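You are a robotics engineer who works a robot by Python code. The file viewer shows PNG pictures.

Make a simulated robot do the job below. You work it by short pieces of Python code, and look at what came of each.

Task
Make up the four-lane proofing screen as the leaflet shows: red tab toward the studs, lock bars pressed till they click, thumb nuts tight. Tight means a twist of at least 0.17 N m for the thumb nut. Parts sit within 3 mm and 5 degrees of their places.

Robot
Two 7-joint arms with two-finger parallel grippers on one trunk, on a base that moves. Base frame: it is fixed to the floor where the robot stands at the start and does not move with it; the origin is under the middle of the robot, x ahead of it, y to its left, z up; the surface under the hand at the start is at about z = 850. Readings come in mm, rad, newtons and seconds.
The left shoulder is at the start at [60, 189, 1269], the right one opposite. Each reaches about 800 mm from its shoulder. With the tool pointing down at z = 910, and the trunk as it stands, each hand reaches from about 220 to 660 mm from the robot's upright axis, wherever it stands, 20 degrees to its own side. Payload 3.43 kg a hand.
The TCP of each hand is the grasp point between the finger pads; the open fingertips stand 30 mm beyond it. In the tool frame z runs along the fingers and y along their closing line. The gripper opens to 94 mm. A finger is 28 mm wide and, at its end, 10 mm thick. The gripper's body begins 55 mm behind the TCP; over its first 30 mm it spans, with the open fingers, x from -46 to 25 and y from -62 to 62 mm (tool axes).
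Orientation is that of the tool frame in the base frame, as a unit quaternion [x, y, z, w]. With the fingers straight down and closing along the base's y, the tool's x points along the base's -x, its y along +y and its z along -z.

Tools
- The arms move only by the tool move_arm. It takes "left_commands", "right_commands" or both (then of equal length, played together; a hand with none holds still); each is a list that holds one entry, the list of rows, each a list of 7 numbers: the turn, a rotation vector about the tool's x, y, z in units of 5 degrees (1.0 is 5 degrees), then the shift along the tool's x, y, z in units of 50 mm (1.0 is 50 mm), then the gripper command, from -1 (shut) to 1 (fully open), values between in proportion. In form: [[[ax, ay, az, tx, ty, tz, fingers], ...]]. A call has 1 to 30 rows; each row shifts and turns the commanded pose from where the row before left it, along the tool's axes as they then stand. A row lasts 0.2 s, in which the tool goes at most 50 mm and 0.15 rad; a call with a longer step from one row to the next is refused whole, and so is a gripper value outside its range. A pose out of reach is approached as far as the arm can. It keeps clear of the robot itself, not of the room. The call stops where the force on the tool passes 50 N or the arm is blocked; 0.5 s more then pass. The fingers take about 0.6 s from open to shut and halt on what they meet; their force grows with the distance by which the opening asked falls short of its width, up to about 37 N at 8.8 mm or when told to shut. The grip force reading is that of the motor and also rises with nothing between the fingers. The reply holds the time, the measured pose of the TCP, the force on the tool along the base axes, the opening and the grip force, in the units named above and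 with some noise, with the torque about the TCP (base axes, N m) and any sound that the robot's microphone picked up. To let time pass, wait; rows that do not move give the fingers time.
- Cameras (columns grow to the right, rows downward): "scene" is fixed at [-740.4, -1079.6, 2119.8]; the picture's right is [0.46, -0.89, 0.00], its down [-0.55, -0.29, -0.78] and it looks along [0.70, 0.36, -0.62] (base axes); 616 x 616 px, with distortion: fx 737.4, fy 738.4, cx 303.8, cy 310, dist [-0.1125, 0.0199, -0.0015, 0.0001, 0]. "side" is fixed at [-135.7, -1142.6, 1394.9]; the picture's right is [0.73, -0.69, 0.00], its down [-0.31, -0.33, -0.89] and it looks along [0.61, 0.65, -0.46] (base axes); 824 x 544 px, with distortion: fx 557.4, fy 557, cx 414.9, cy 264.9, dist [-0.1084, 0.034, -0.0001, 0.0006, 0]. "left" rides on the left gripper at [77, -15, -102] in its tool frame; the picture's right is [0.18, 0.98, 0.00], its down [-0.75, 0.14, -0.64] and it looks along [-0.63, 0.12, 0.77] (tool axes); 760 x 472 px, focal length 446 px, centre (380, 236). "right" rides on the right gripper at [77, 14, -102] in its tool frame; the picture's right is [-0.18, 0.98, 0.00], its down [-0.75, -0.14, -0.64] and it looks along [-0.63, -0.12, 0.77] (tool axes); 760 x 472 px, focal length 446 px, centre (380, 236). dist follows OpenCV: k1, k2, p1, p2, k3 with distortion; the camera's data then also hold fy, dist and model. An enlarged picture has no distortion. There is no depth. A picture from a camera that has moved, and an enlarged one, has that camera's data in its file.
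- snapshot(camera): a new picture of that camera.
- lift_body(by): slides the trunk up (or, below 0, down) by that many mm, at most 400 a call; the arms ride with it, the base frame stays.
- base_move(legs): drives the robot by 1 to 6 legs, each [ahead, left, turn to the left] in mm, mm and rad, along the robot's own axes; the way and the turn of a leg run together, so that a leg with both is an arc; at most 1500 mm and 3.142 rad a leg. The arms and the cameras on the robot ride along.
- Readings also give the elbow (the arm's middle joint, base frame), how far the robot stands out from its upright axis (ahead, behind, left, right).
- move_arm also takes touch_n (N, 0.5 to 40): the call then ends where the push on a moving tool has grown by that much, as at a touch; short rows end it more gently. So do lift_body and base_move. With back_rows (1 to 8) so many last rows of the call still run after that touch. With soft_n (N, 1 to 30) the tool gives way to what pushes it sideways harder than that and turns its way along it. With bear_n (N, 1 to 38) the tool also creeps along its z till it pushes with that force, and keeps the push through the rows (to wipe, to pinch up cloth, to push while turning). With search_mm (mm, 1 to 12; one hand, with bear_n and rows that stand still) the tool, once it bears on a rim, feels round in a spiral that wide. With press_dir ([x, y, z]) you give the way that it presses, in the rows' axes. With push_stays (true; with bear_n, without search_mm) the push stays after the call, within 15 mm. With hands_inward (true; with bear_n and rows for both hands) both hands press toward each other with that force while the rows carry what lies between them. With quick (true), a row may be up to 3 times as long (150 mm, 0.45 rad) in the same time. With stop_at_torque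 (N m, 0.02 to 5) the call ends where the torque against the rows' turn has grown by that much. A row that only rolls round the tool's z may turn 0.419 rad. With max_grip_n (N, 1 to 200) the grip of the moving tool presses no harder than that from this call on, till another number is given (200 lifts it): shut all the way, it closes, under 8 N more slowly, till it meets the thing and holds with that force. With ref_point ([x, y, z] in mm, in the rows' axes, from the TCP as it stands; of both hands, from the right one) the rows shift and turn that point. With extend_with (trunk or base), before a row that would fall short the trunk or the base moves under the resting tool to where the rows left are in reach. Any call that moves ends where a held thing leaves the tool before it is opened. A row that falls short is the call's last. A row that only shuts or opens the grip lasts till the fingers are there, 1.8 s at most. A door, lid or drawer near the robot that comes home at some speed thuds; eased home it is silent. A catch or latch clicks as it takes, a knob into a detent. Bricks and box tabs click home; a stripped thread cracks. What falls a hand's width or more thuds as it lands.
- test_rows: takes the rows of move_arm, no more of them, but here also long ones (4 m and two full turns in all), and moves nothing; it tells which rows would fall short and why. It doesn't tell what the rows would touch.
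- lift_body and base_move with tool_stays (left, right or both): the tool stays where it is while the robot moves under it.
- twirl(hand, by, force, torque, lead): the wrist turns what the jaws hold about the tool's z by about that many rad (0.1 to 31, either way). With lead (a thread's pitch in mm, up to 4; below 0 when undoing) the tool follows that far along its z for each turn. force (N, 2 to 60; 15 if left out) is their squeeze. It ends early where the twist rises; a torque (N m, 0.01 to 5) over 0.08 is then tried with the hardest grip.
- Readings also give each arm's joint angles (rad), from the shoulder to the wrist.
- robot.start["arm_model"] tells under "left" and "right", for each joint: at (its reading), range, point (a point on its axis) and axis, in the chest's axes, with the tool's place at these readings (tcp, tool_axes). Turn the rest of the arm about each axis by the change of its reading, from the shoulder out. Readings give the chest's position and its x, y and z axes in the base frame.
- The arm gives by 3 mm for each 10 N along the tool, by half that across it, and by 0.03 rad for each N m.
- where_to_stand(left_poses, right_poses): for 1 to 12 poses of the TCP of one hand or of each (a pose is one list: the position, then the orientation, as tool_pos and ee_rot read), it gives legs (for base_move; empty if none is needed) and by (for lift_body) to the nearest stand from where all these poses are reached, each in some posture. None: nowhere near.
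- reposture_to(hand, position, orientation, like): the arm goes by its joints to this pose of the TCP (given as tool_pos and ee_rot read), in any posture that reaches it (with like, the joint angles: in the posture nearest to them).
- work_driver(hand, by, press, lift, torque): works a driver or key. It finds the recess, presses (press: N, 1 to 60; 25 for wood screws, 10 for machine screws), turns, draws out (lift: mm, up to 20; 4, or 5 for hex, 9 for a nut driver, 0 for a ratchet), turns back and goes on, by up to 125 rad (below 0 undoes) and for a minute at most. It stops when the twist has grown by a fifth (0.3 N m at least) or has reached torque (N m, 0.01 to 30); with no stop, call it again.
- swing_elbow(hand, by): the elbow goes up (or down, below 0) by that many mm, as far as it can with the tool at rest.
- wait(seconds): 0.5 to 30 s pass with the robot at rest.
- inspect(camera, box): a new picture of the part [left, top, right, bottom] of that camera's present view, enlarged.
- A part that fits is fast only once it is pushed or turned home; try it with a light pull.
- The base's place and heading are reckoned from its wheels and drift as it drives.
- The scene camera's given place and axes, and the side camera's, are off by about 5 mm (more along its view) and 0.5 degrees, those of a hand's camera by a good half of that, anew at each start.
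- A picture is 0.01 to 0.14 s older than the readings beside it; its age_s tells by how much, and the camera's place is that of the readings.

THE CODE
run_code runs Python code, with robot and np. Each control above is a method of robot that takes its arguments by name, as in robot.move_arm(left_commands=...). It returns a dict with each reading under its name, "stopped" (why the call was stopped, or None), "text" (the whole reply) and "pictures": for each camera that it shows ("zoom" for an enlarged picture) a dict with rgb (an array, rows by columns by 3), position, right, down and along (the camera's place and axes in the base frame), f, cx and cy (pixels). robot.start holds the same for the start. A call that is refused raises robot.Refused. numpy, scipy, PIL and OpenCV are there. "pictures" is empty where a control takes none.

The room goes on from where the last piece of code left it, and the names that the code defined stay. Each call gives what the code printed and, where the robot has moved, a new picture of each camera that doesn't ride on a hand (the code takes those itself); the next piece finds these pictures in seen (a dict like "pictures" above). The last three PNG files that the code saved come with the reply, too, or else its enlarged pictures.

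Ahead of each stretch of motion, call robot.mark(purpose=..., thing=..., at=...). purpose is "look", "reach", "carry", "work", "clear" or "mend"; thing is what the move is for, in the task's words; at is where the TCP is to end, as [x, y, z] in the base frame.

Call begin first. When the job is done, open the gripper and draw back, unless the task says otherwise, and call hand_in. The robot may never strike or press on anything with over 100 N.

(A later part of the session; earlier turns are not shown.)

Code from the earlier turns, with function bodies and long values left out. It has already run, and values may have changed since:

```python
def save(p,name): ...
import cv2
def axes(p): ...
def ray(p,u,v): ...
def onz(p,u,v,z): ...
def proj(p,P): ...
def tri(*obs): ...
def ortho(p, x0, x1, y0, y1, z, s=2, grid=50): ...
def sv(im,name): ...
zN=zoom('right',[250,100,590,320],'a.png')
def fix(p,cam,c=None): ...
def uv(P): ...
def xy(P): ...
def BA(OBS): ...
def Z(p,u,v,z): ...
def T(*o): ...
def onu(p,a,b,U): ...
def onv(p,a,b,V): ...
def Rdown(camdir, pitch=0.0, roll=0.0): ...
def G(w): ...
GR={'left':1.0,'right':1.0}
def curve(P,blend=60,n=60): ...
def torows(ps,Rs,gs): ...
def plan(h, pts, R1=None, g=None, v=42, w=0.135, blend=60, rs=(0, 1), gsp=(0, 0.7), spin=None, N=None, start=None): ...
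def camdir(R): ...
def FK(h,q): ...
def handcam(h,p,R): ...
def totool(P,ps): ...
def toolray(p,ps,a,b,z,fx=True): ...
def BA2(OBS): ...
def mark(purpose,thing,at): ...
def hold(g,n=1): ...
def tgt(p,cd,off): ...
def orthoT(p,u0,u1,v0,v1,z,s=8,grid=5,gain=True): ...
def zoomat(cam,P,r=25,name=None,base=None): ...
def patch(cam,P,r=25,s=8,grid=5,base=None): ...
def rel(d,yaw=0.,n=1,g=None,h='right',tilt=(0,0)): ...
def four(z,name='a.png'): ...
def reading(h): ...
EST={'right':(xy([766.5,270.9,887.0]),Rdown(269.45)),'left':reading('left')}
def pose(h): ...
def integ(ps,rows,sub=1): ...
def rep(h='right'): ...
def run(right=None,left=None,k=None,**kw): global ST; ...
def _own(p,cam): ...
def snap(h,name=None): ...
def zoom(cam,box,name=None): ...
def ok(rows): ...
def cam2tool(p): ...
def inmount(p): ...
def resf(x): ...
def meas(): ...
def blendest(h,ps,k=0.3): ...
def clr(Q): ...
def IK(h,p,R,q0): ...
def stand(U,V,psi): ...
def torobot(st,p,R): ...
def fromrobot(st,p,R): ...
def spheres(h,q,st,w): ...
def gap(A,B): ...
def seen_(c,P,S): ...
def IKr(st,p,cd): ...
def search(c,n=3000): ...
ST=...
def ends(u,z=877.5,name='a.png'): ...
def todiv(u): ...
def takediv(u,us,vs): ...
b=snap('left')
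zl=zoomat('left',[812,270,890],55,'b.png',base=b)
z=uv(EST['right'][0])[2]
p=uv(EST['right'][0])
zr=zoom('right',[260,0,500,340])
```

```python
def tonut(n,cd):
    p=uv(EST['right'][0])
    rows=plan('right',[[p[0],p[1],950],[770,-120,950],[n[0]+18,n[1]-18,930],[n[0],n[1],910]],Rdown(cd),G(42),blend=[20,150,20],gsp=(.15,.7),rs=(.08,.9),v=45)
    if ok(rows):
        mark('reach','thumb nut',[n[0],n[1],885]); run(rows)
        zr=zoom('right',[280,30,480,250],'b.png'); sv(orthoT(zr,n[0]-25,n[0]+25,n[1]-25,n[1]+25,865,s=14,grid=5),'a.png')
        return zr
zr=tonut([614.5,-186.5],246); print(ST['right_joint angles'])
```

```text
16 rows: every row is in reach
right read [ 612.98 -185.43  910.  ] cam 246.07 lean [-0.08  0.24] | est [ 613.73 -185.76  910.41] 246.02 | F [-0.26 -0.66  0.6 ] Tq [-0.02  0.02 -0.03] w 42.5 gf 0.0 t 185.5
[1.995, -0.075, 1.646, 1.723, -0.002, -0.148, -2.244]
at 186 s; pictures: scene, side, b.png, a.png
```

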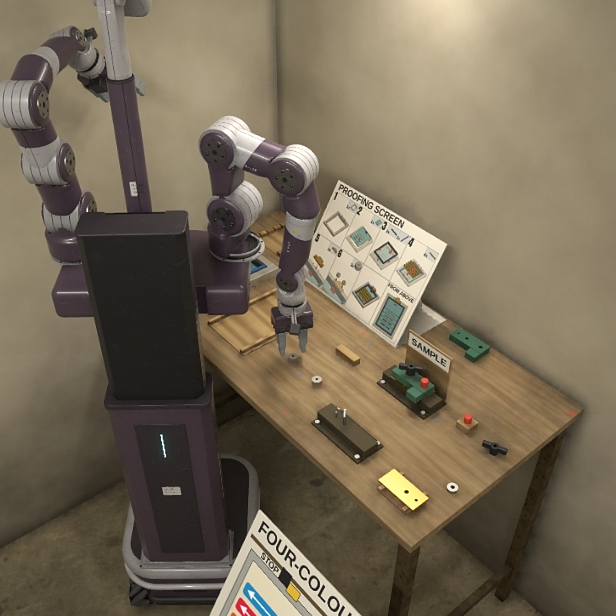

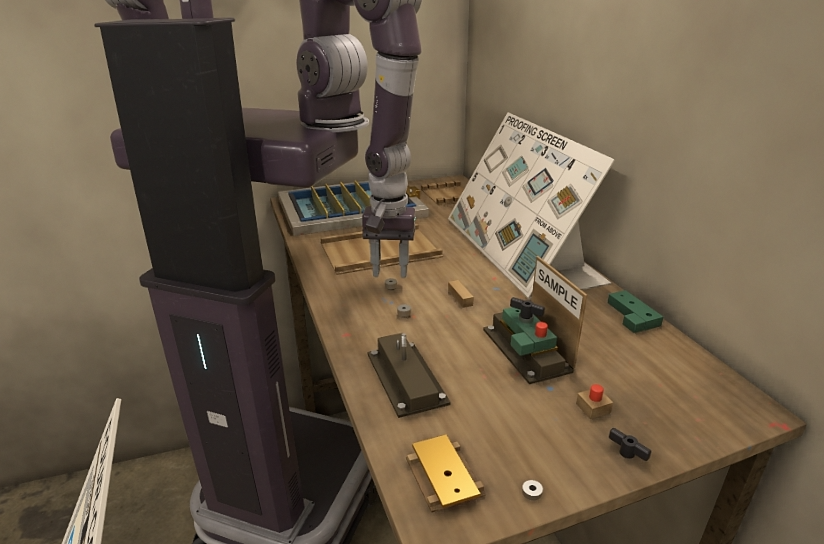

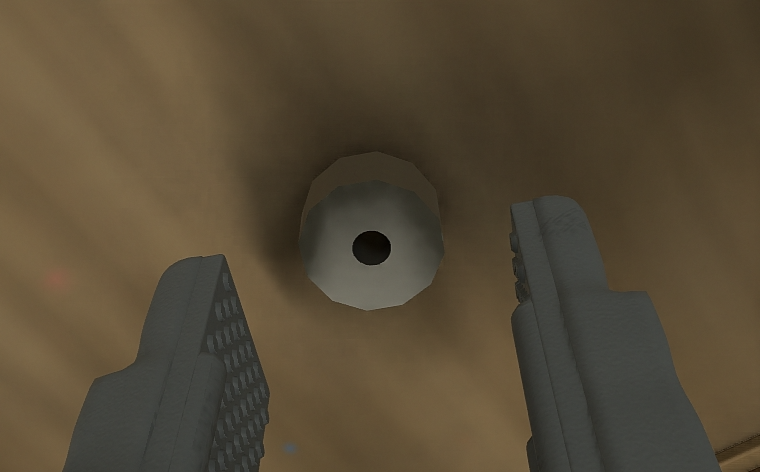

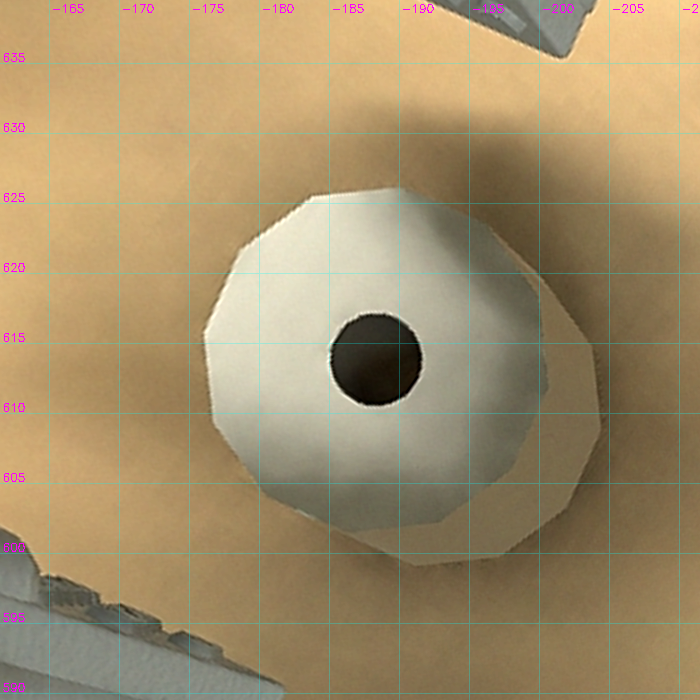

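```python
def hole(zr,guess,rad=45):
    m=proj(fix(zr,zr['cam']),xy(guess))[0]; g=cv2.GaussianBlur(zr['rgb'].mean(2).astype(np.float32),(0,0),1)
    yy,xx=np.mgrid[:g.shape[0],:g.shape[1]]; M=(xx-m[0])**2+(yy-m[1])**2<rad**2
    t=(np.percentile(g[M],5)+np.median(g[M]))/2; n,lab,st,c=cv2.connectedComponentsWithStats(((g<t)&M).astype(np.uint8))
    k=1+np.argmax(st[1:,4]); return c[k],st[k]
run(plan('right',[[613.8,-188.3,885.5]],Rdown(246.3),G(34),v=15))
zr=zoom('right',[280,60,480,280],'b.png'); p=uv(EST['right'][0]); c,st=hole(zr,[p[0],p[1],865]); print(c,st,totool(Z(zr,*c,865),EST['right']))
sv(orthoT(zr,p[0]-25,p[0]+25,p[1]-25,p[1]+25,865,s=14,grid=5),'a.png')
zs=zoom('side',[365,255,415,300]); zt=zoom('scene',[272,335,317,380]); sv(np.hstack([zs['rgb'],cv2.resize(zt['rgb'],(543,543))]) if zs['rgb'].shape[0]==543 else np.hstack([zs['rgb'],cv2.resize(zt['rgb'],(544,544))]),'c.png')
```

```text
right read [ 613.22 -189.57  883.6 ] cam 246.07 lean [0.24 0.08] | est [ 613.72 -188.55  885.16] 246.24 | F [ 0.02  0.98 -0.3 ] Tq [ 0.04 -0.02 -0.01] w 34.5 gf 0.1 t 186.6
[389.91 287.62] [ 369  271   43   34 1169] [-2.1   1.01 20.16]
at 187 s; pictures: scene, side, b.png, a.png, c.png
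```

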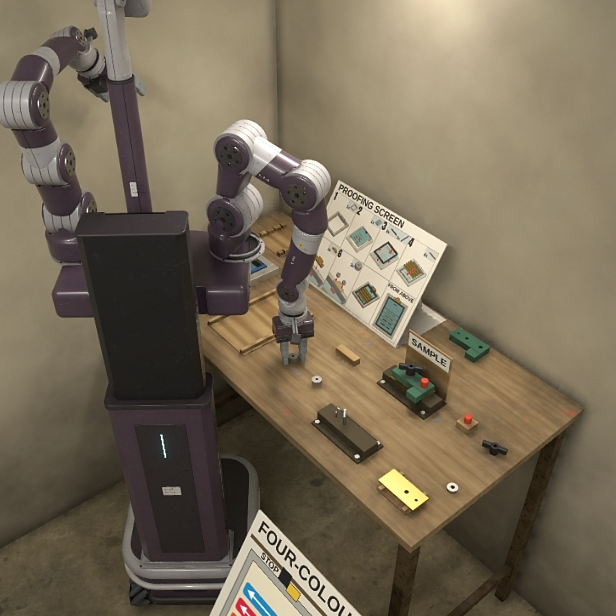

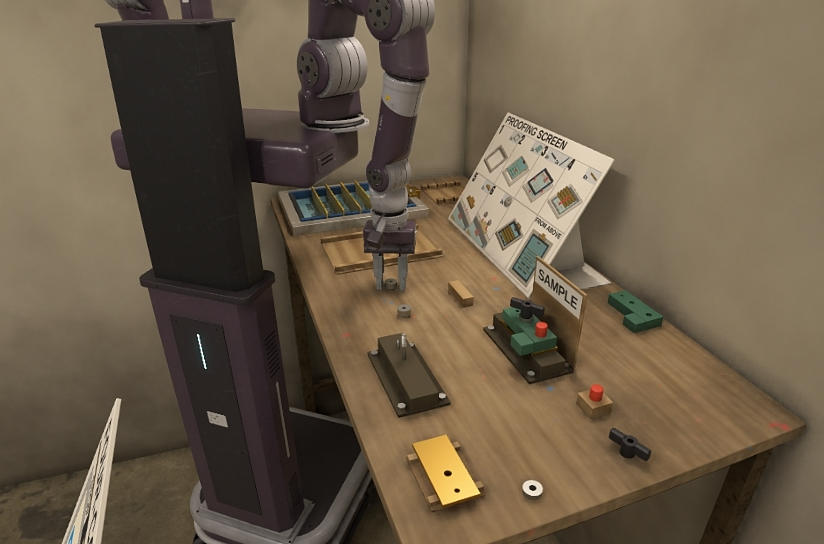

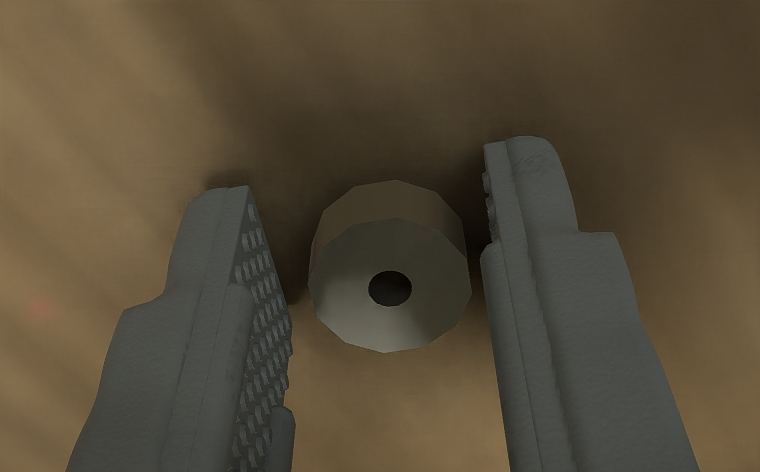

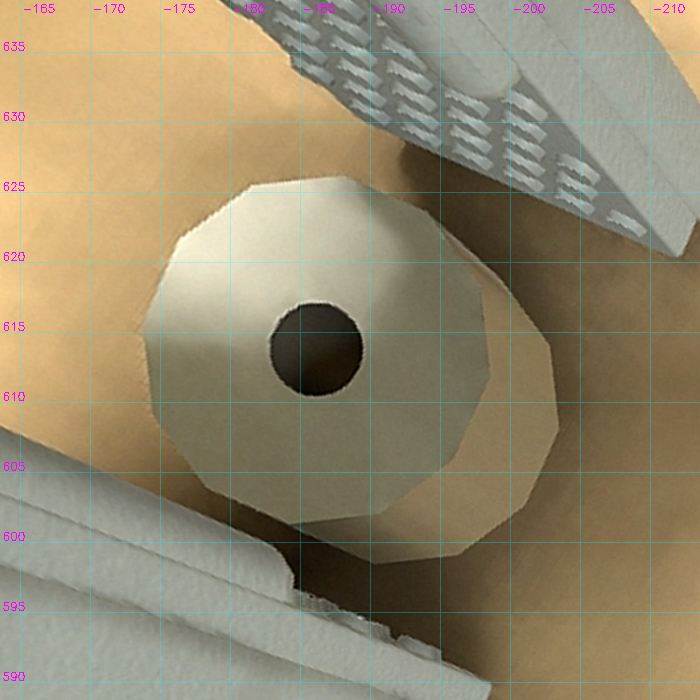

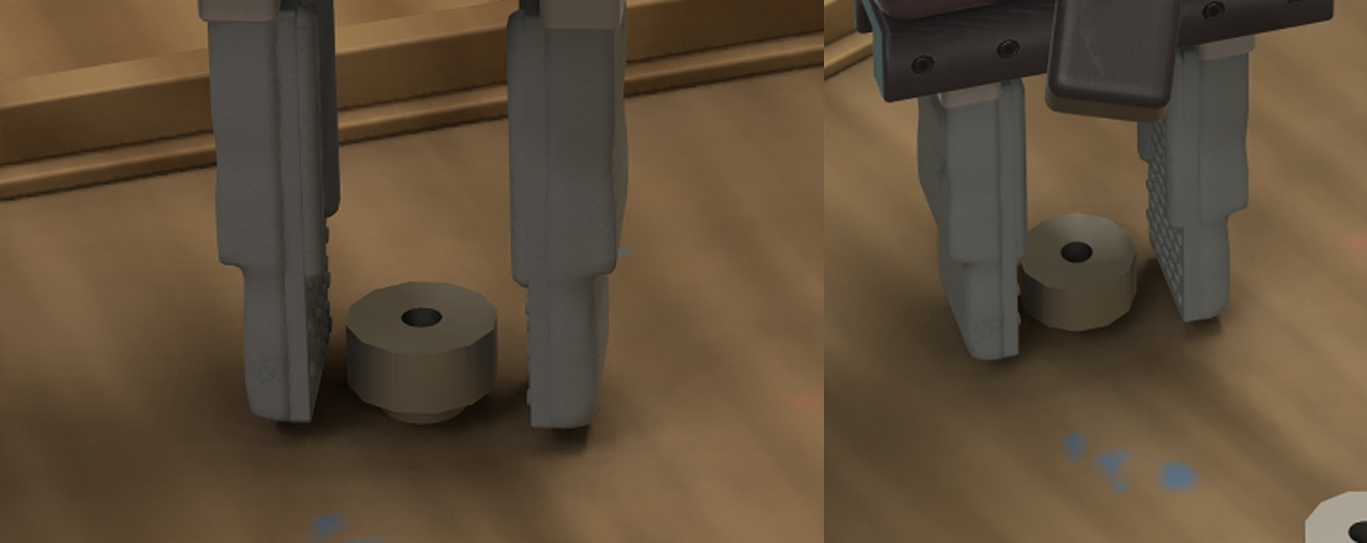

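```python
k=616/543
a,e=T((zs,311,421),(zt,194*k,354*k)); b,e2=T((zs,532,426),(zt,359*k,320*k)); n,e3=T((zs,421,317),(zt,252*k,252*k))
R=EST['right'][1]; print(a,b,n,e,e2,e3,R.inv().apply(xy(n-(a+b)/2))+[13.8,0,30])
print([totool(Z(zr,*m,uv(EST['right'][0])[2]-30),EST['right']) for m in ((248,185),(485,144),(293,350))])
```

```text
[ 590.32 -191.34  853.12] [ 623.72 -205.27  853.05] [ 611.77 -184.32  864.73] [0.05, 0.05] [0.07, 0.07] [0.01, 0.01] [-0.93  1.28 18.37]
[array([ 13.8 , -18.01,  30.  ]), array([13.9 , 18.26, 29.97]), array([-18.67, -19.06,  30.03])]
at 187 s; pictures: none, as the robot has not moved
```

```python
run([[0,0,0,-1.0/50,1.1/50,-0.8/50,G(30)]]+hold(G(30))+hold(-1))
def nutinhand(name='a.png',zt_=19.3):
    zr=zoom('right',[280,60,480,280],'b.png'); p=uv(EST['right'][0]); c,st=hole(zr,[p[0],p[1],p[2]-zt_]); print(c,st,totool(Z(zr,*c,p[2]-zt_),EST['right']))
    sv(orthoT(zr,p[0]-25,p[0]+25,p[1]-25,p[1]+25,p[2]-zt_,s=14,grid=5),name); return zr
zr=nutinhand()
zs=zoom('side',[365,255,415,300]); zt=zoom('scene',[272,335,317,380]); sv(np.hstack([zs['rgb'],cv2.resize(zt['rgb'],(543,543))]),'c.png')
```

```text
right read [ 613.39 -188.19  885.1 ] cam 246.07 lean [0.33 0.32] | est [ 613.12 -187.19  885.96] 246.24 | F [-0.39  0.16 -0.9 ] Tq [-0.01 -0.   -0.01] w 23.6 gf 36.5 t 187.8
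[381.51 282.56] [ 360  266   44   34 1174] [-0.37  0.03 19.3 ]
at 188 s; pictures: scene, side, b.png, a.png, c.png
```

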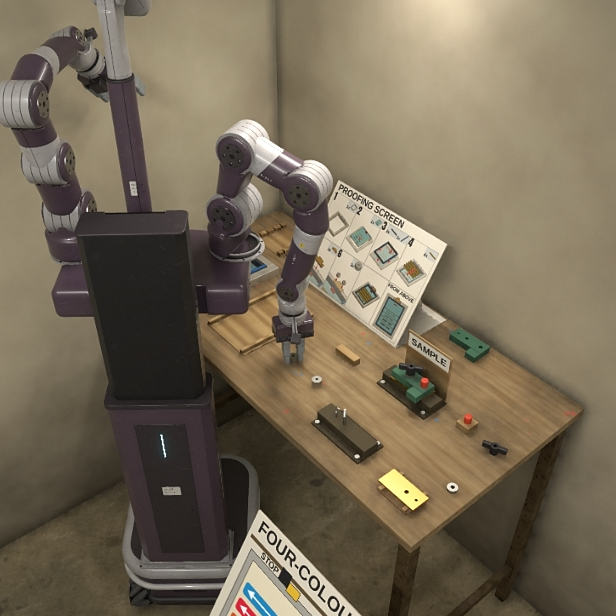

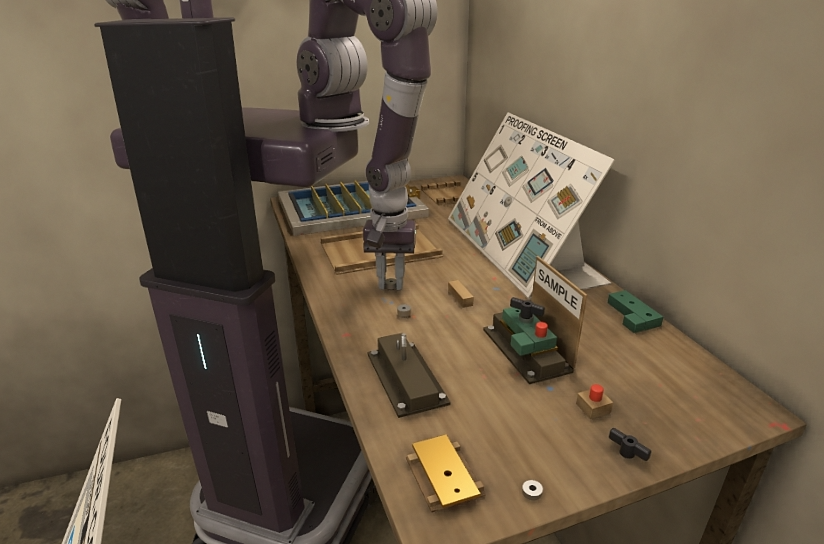

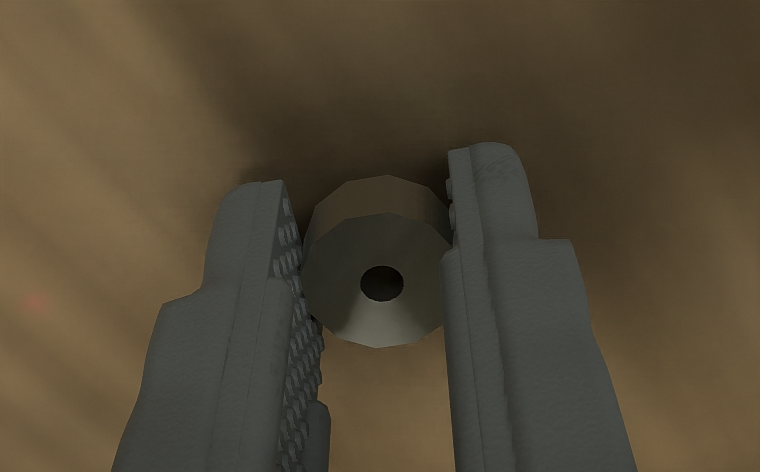

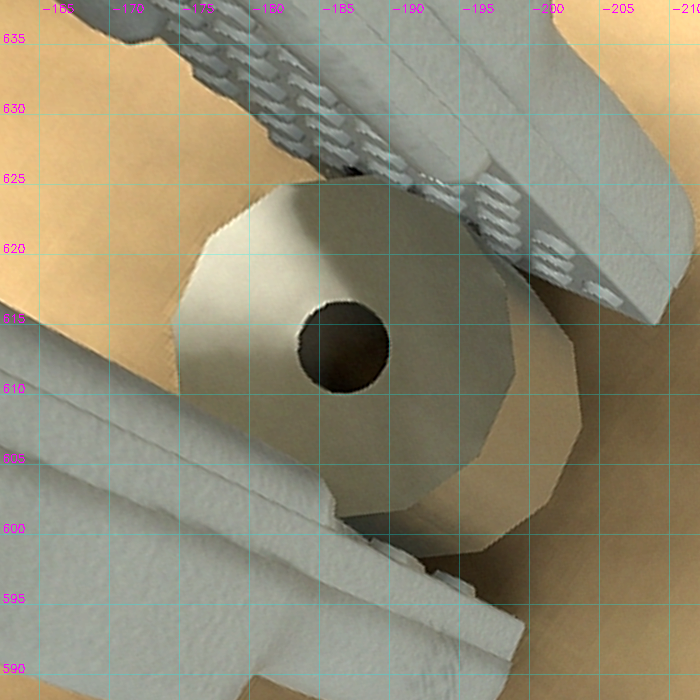

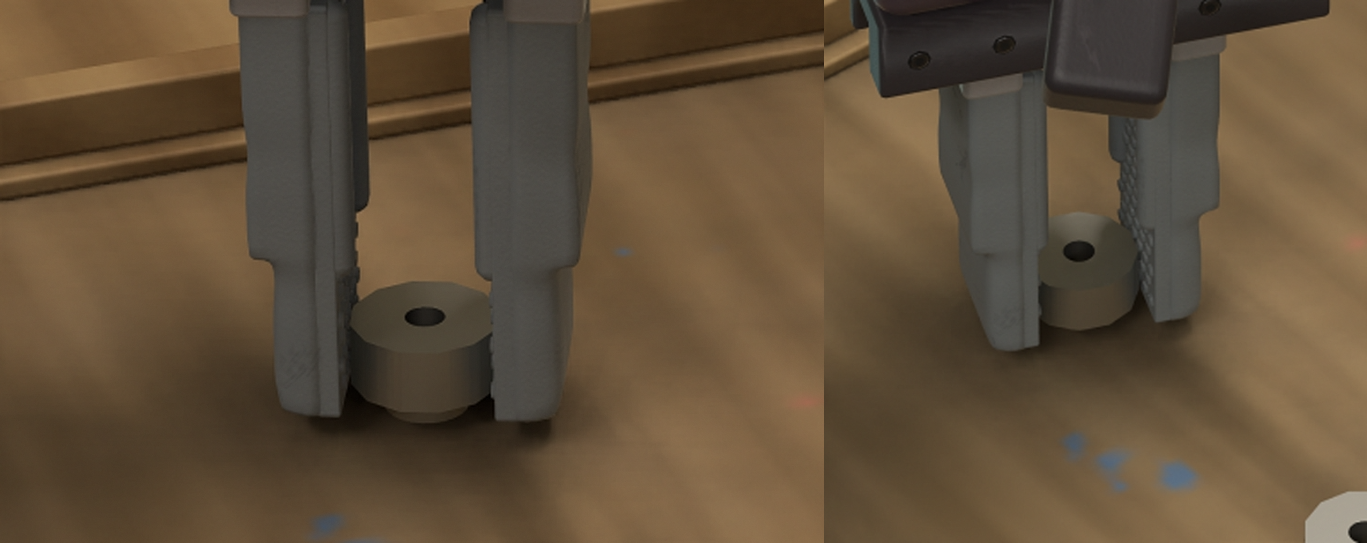

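```python
def tostud(s):
    p=uv(EST['right'][0])
    rows=plan('right',[[p[0]+3,p[1]-3,925],[775,-125,950],[s[0],s[1]-8,952],[s[0],s[1],932]],Rdown(269.5),blend=[20,130,16],rs=(.08,.9),v=44)
    if ok(rows):
        mark('carry','thumb nut',[s[0],s[1],925]); run(rows); look(s)
def look(s):
    global zr,zl,zs
    zr=zoom('right',[260,0,500,340]); b=snap('left'); zl=zoomat('left',[s[0],s[1],890],40,'b.png',base=b)
    sv(np.vstack([orthoT(zr,785,850,210,330,880.3,s=8,grid=5),orthoT(zl,785,850,210,330,891.5,s=8,grid=5)]),'a.png')
    zs=zoom('side',[383,168,433,203],'c.png')
tostud([812.4,298.7])
```

```text
16 rows: every row is in reach
right read [812.64 296.27 931.9 ] cam 269.59 lean [0.22 0.13] | est [812.39 297.96 932.16] 269.50 | F [ 0.35 -0.07  0.3 ] Tq [-0.    0.01  0.  ] w 23.6 gf 37.2 t 192.0
at 192 s; pictures: scene, side, b.png, a.png, c.png
```

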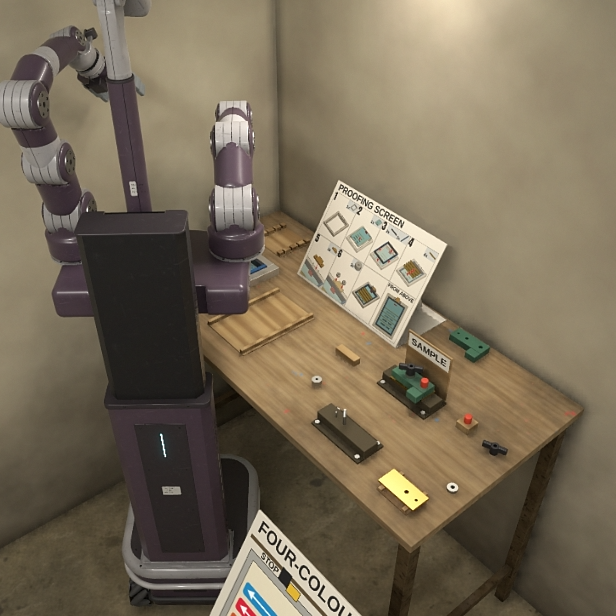

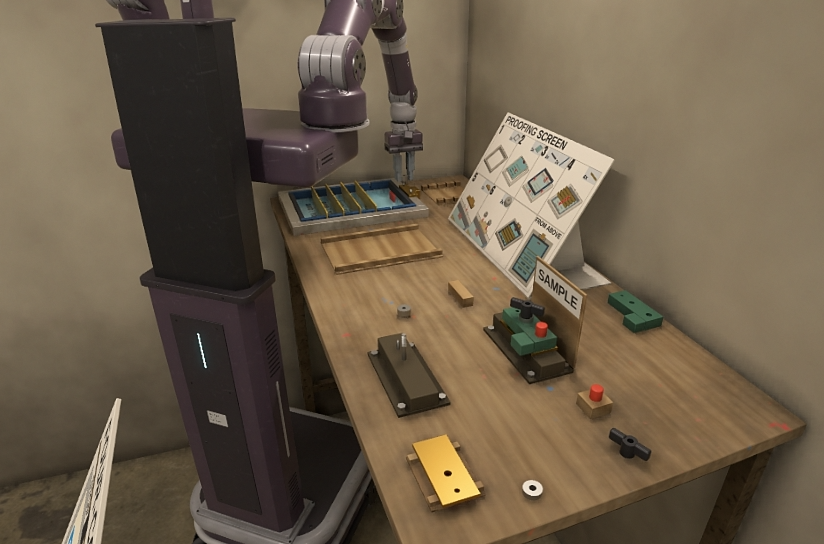

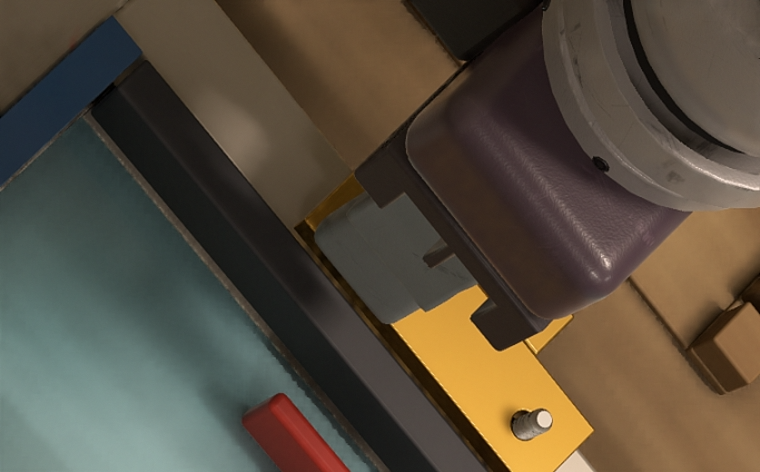

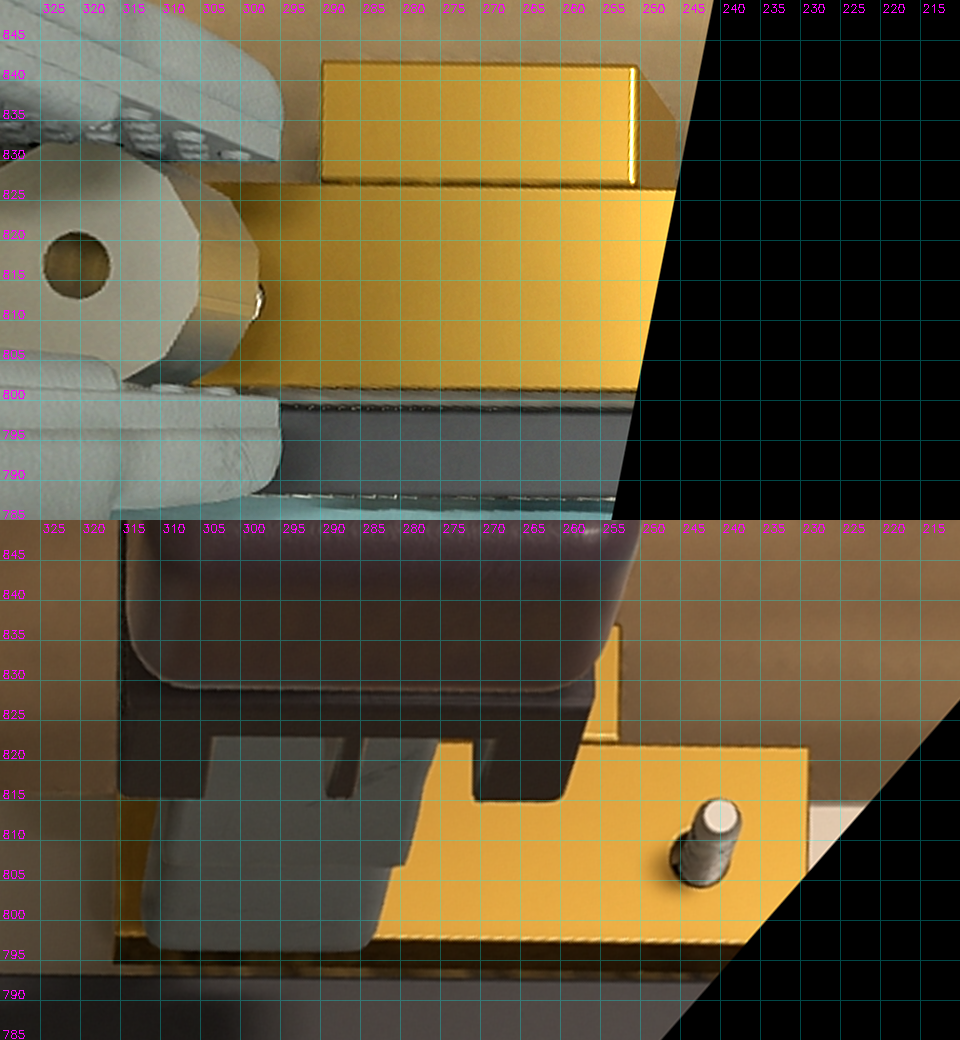

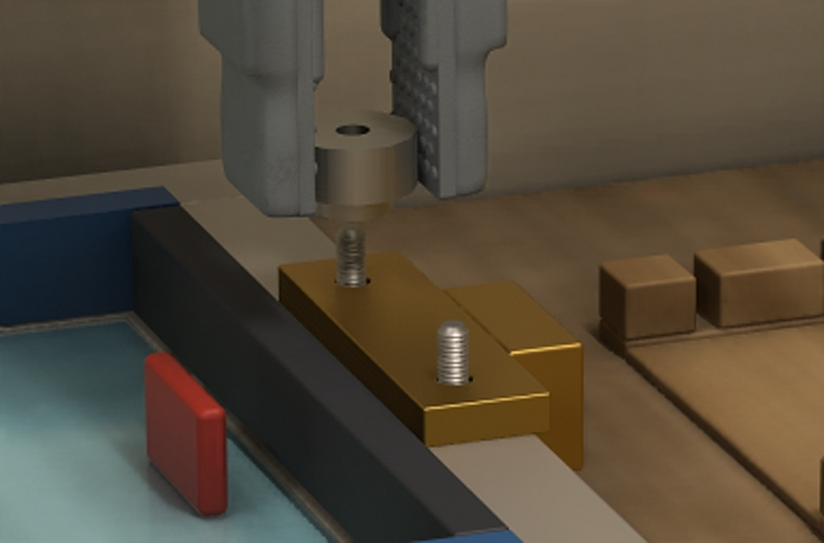

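```python
run(rel([0,1.1,-2],0,1)+rel([0,0,-10],0,8),touch_n=3)
look([812.4,299.5]); zr2=zoom('right',[330,130,430,230],'b.png')
```

```text
right read [813.38 298.87 927.5 ] cam 269.59 lean [0.22 0.13] | est [812.68 299.04 927.49] 269.50 | F [-0.55 -0.23  0.1 ] Tq [-0.03 -0.01 -0.01] w 23.6 gf 36.8 t 193.7
    stopped in row 6 (right hand): the force on the tool changed by as much as was asked; the commanded pose now lies on the row's line, as far along as the tool got
at 194 s; pictures: scene, side, a.png, c.png, b.png
```

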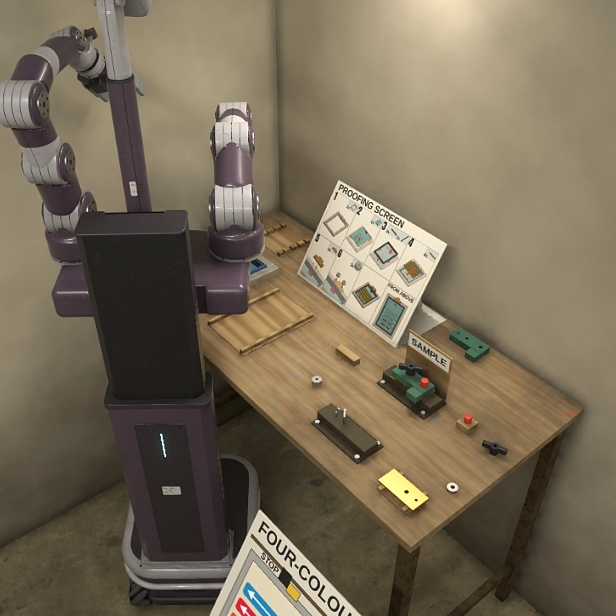

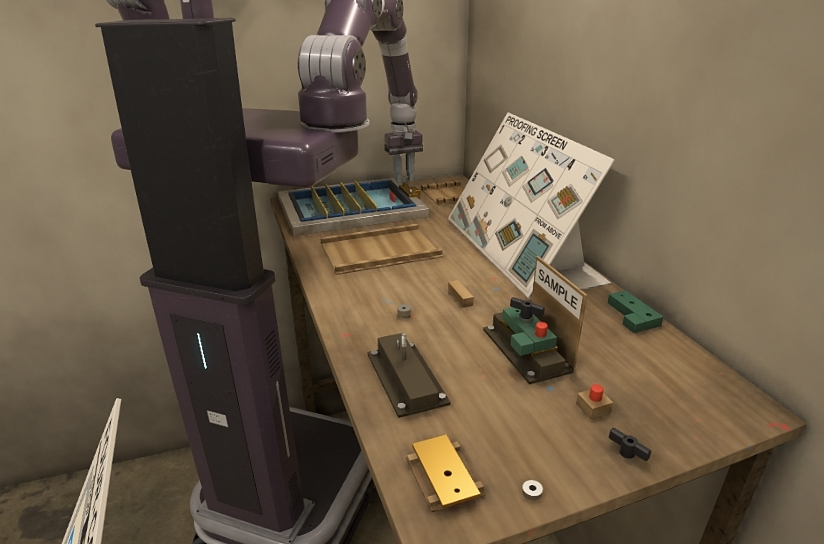

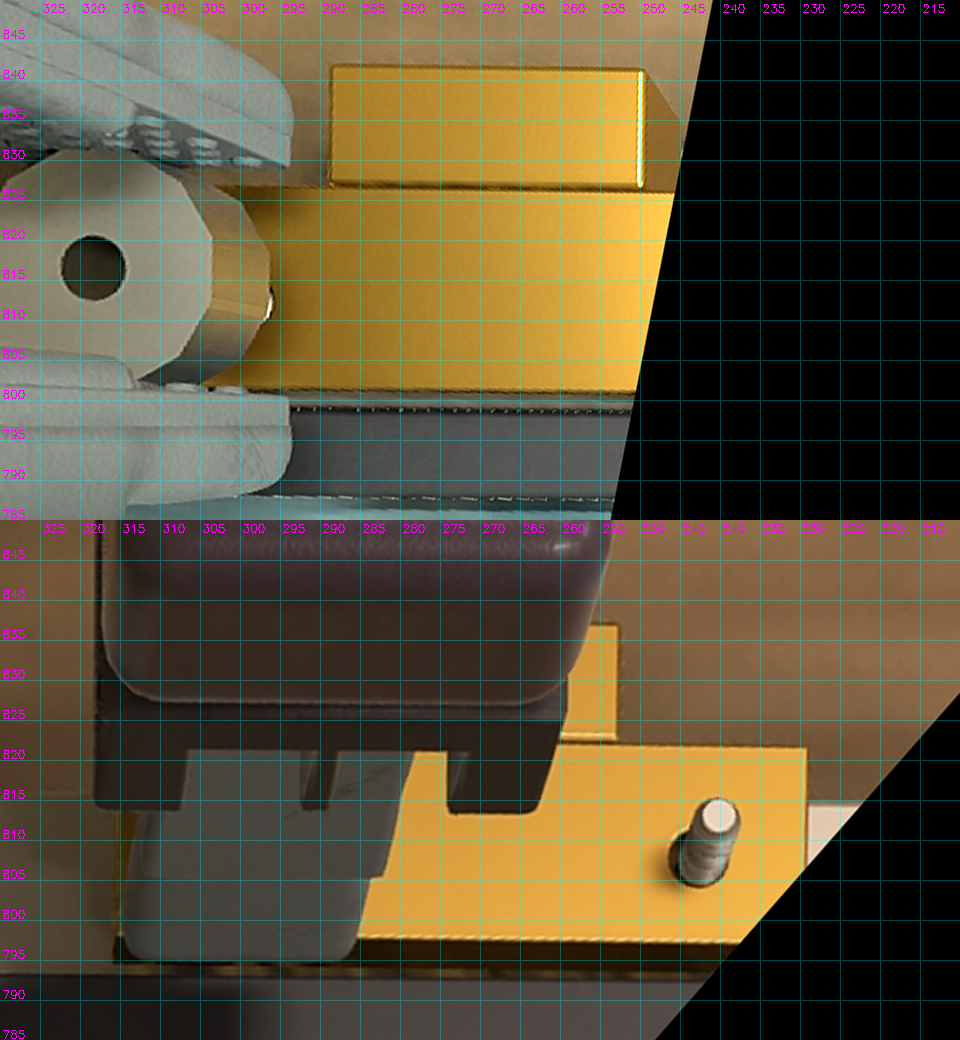

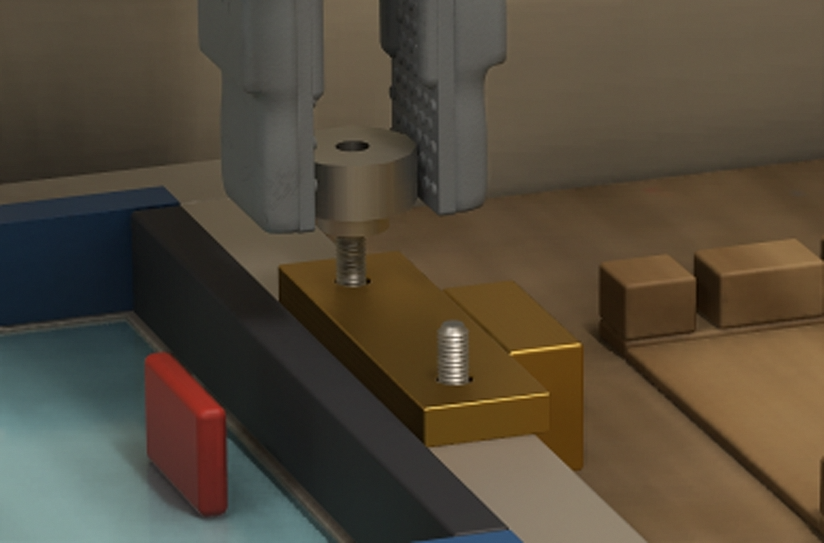

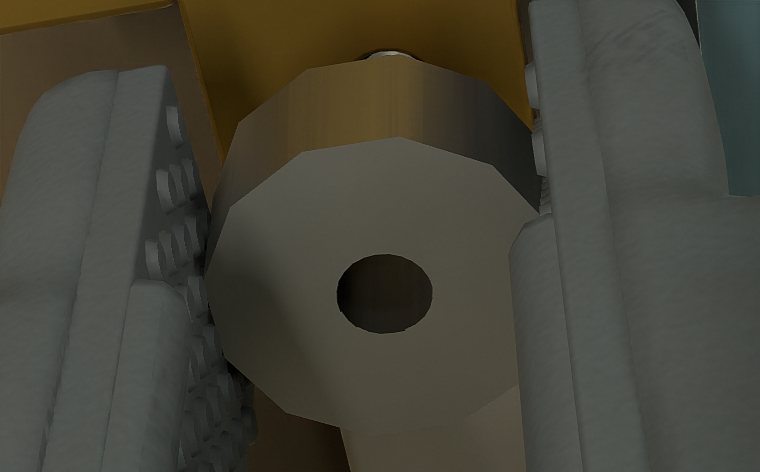

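```python
mark('work','thumb nut',[812.2,299,916])
run(rel([-0.5,-0.45,0],0,1)+hold(-1,3),bear_n=3); print(meas()[0][2])
look([812.4,299.5])
```

```text
right read [813.27 297.85 923.3 ] cam 269.59 lean [0.22 0.13] | est [812.18 298.59 927.49] 269.50 | F [-0.38 -0.38 -0.3 ] Tq [-0.02 -0.03 -0.02] w 23.6 gf 37.2 t 194.7
923.636671092617
at 195 s; pictures: scene, side, b.png, a.png, c.png
```

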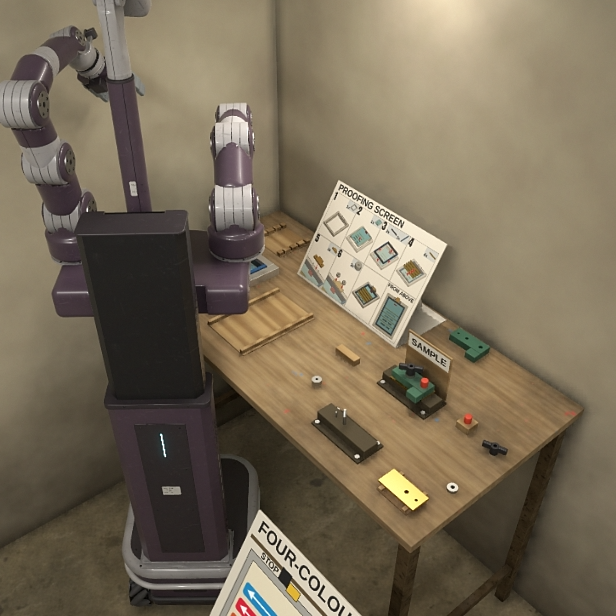

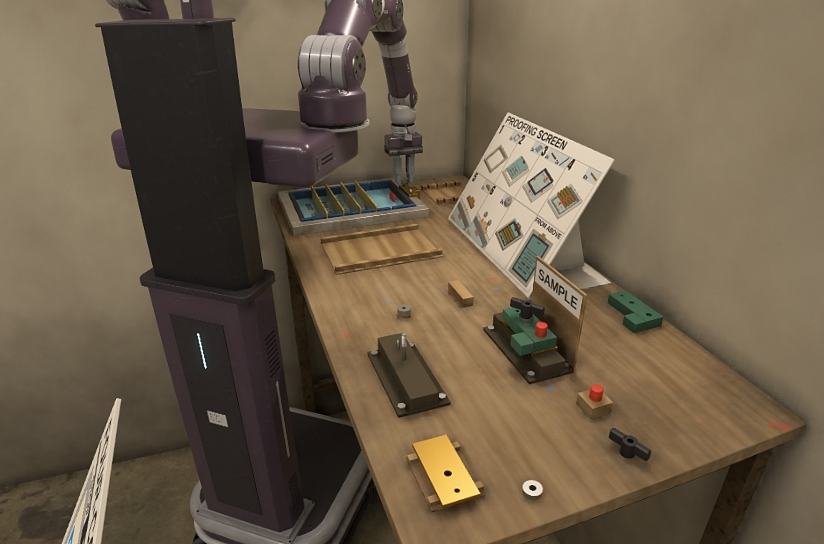

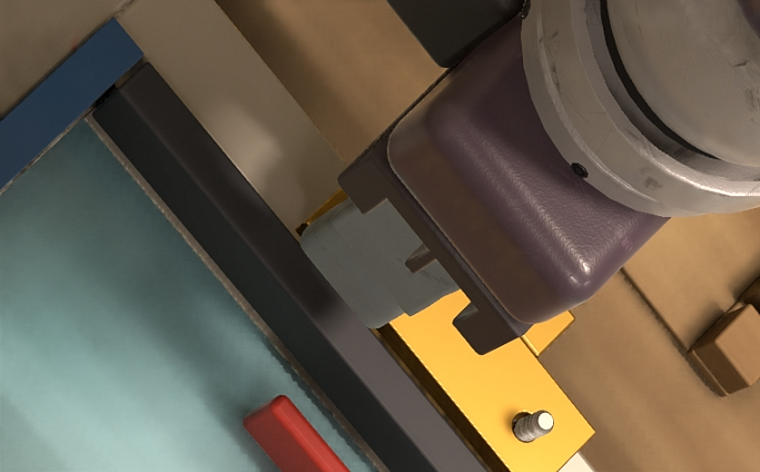

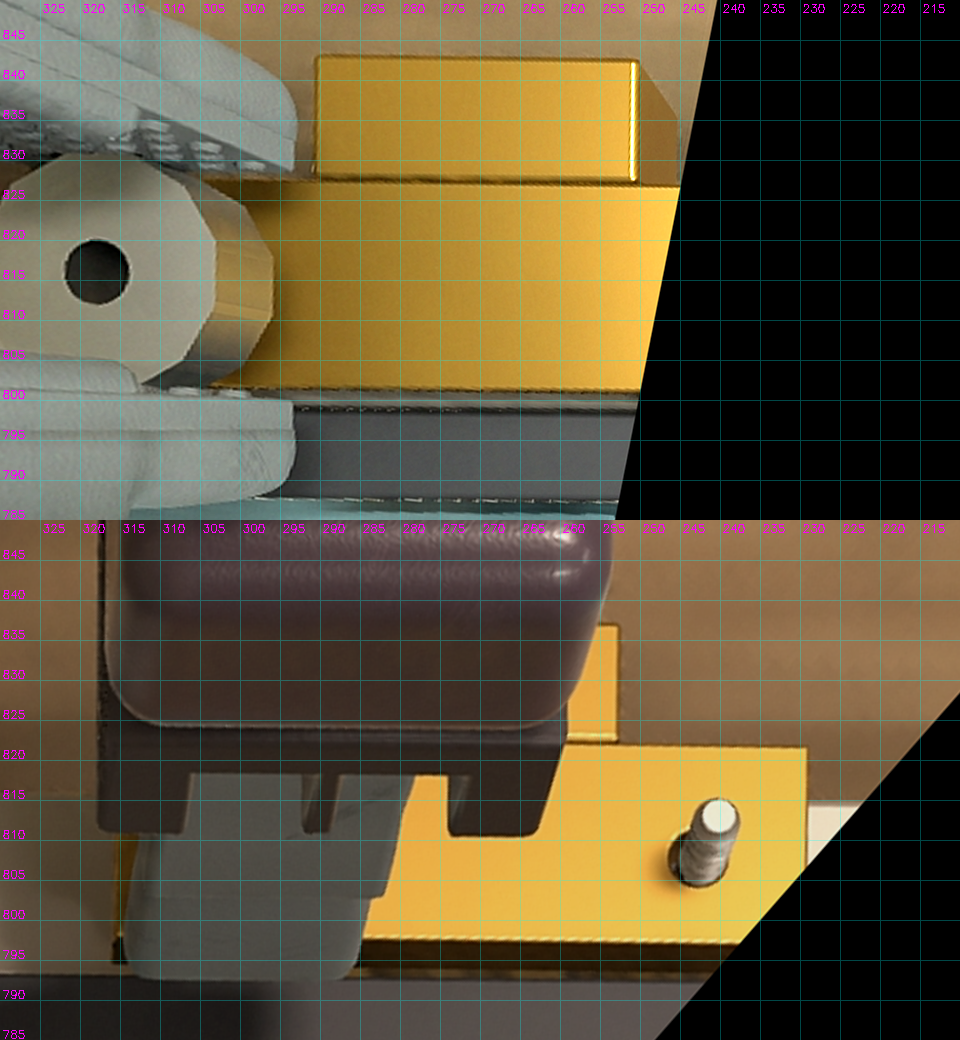

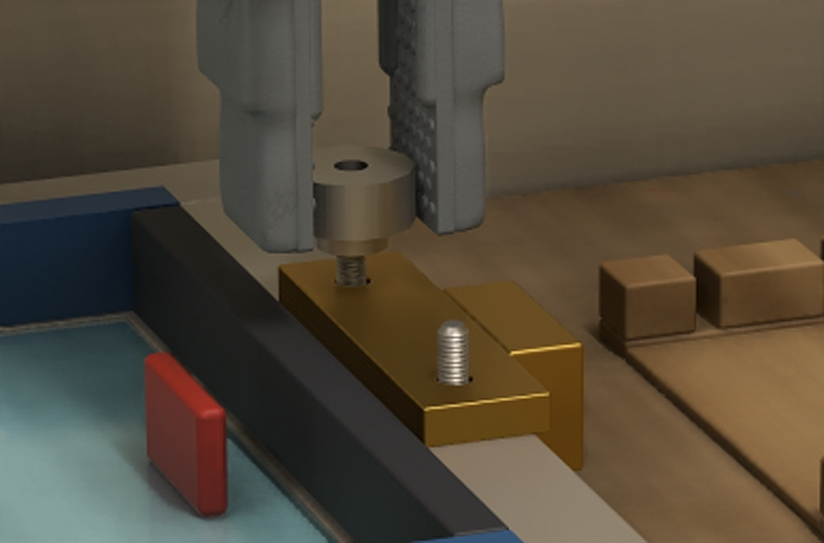

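```python
def setz(z): p=EST['right'][0].copy(); p[2]=z; EST['right']=(p,EST['right'][1])
setz(923.5)
run(rel([0,0,-9],0,7),touch_n=3.5); print(meas()[0][2])
zs=zoom('side',[383,168,433,203],'c.png')
```

```text
right read [812.81 297.65 919.5 ] cam 269.59 lean [0.22 0.13] | est [812.38 298.27 919.5 ] 269.51 | F [ 0.49 -0.12 -0.1 ] Tq [-0.    0.05  0.01] w 23.6 gf 37.6 t 196.2
    stopped in row 5 (right hand): the force on the tool changed by as much as was asked; the commanded pose now lies on the row's line, as far along as the tool got
919.4462431192992
at 196 s; pictures: scene, side, c.png
```

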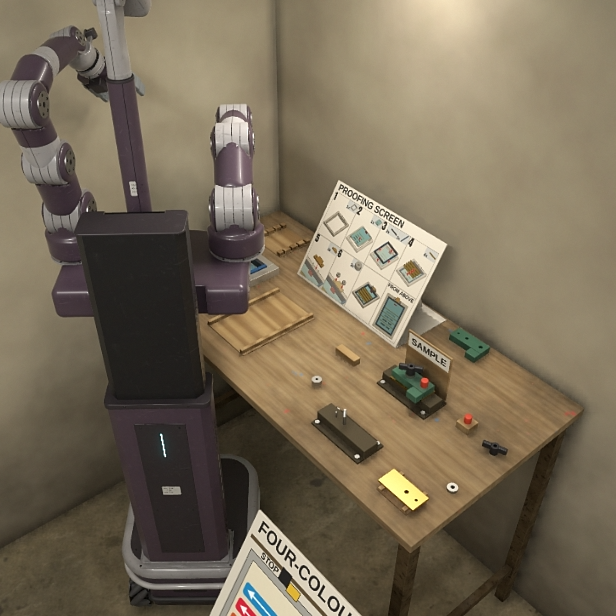

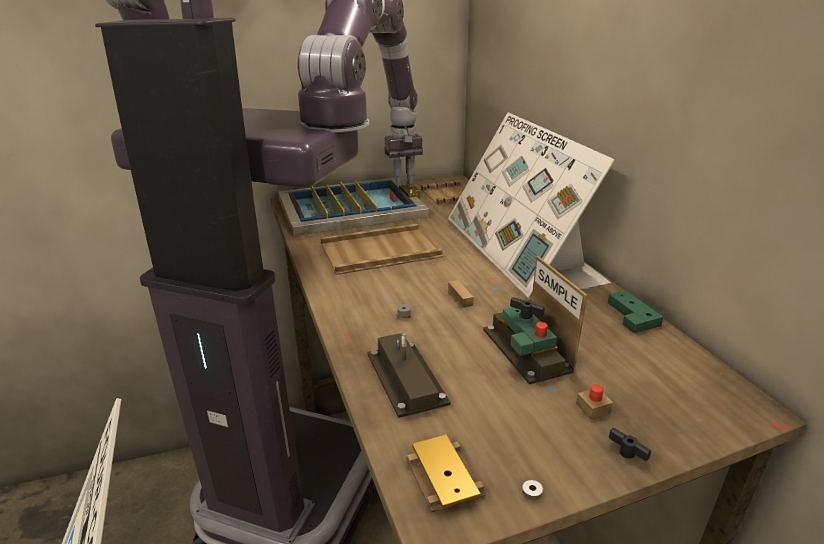

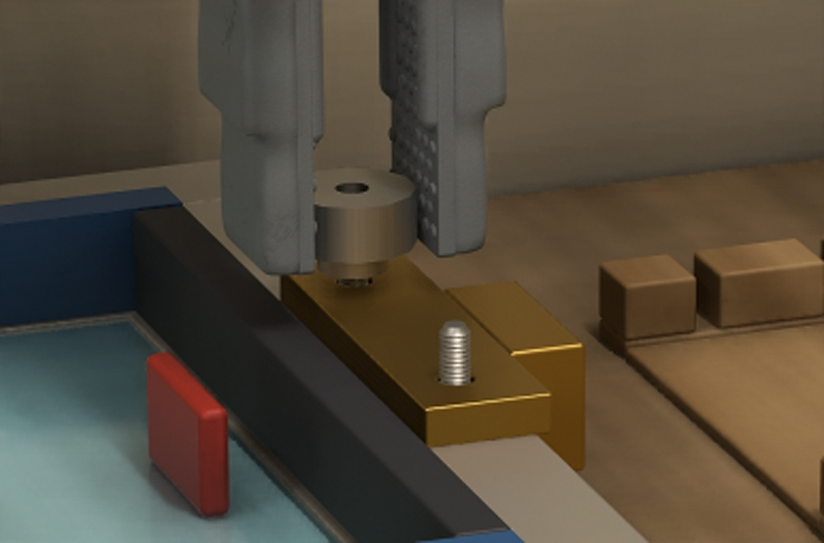

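```python
def twirl(by,lead=1.0,torque=0.25,force=20):
    global ST
    ST=robot.twirl(hand='right',by=by,force=force,torque=torque,lead=lead)
    EST['right']=meas(); GR['right']=G(ST['right_width']); rep(); print(ST['right_joint angles'])
twirl(6.28)
zs=zoom('side',[383,168,433,203],'c.png'); zr=zoom('right',[260,0,500,340],'b.png')
```

```text
right read [812.89 298.23 919.1 ] cam 89.49 lean [-0.03 -0.25] | est [813.02 299.1  919.12] 89.46 | F [0.2 0.3 0.6] Tq [ 0.02 -0.01 -0.02] w 38.0 gf 0.2 t 208.8
    fingers rolled: 6.283 | strokes: 3
[-0.037, 0.888, 0.583, 1.169, -0.005, 0.503, 2.522]
at 209 s; pictures: scene, side, c.png, b.png
```

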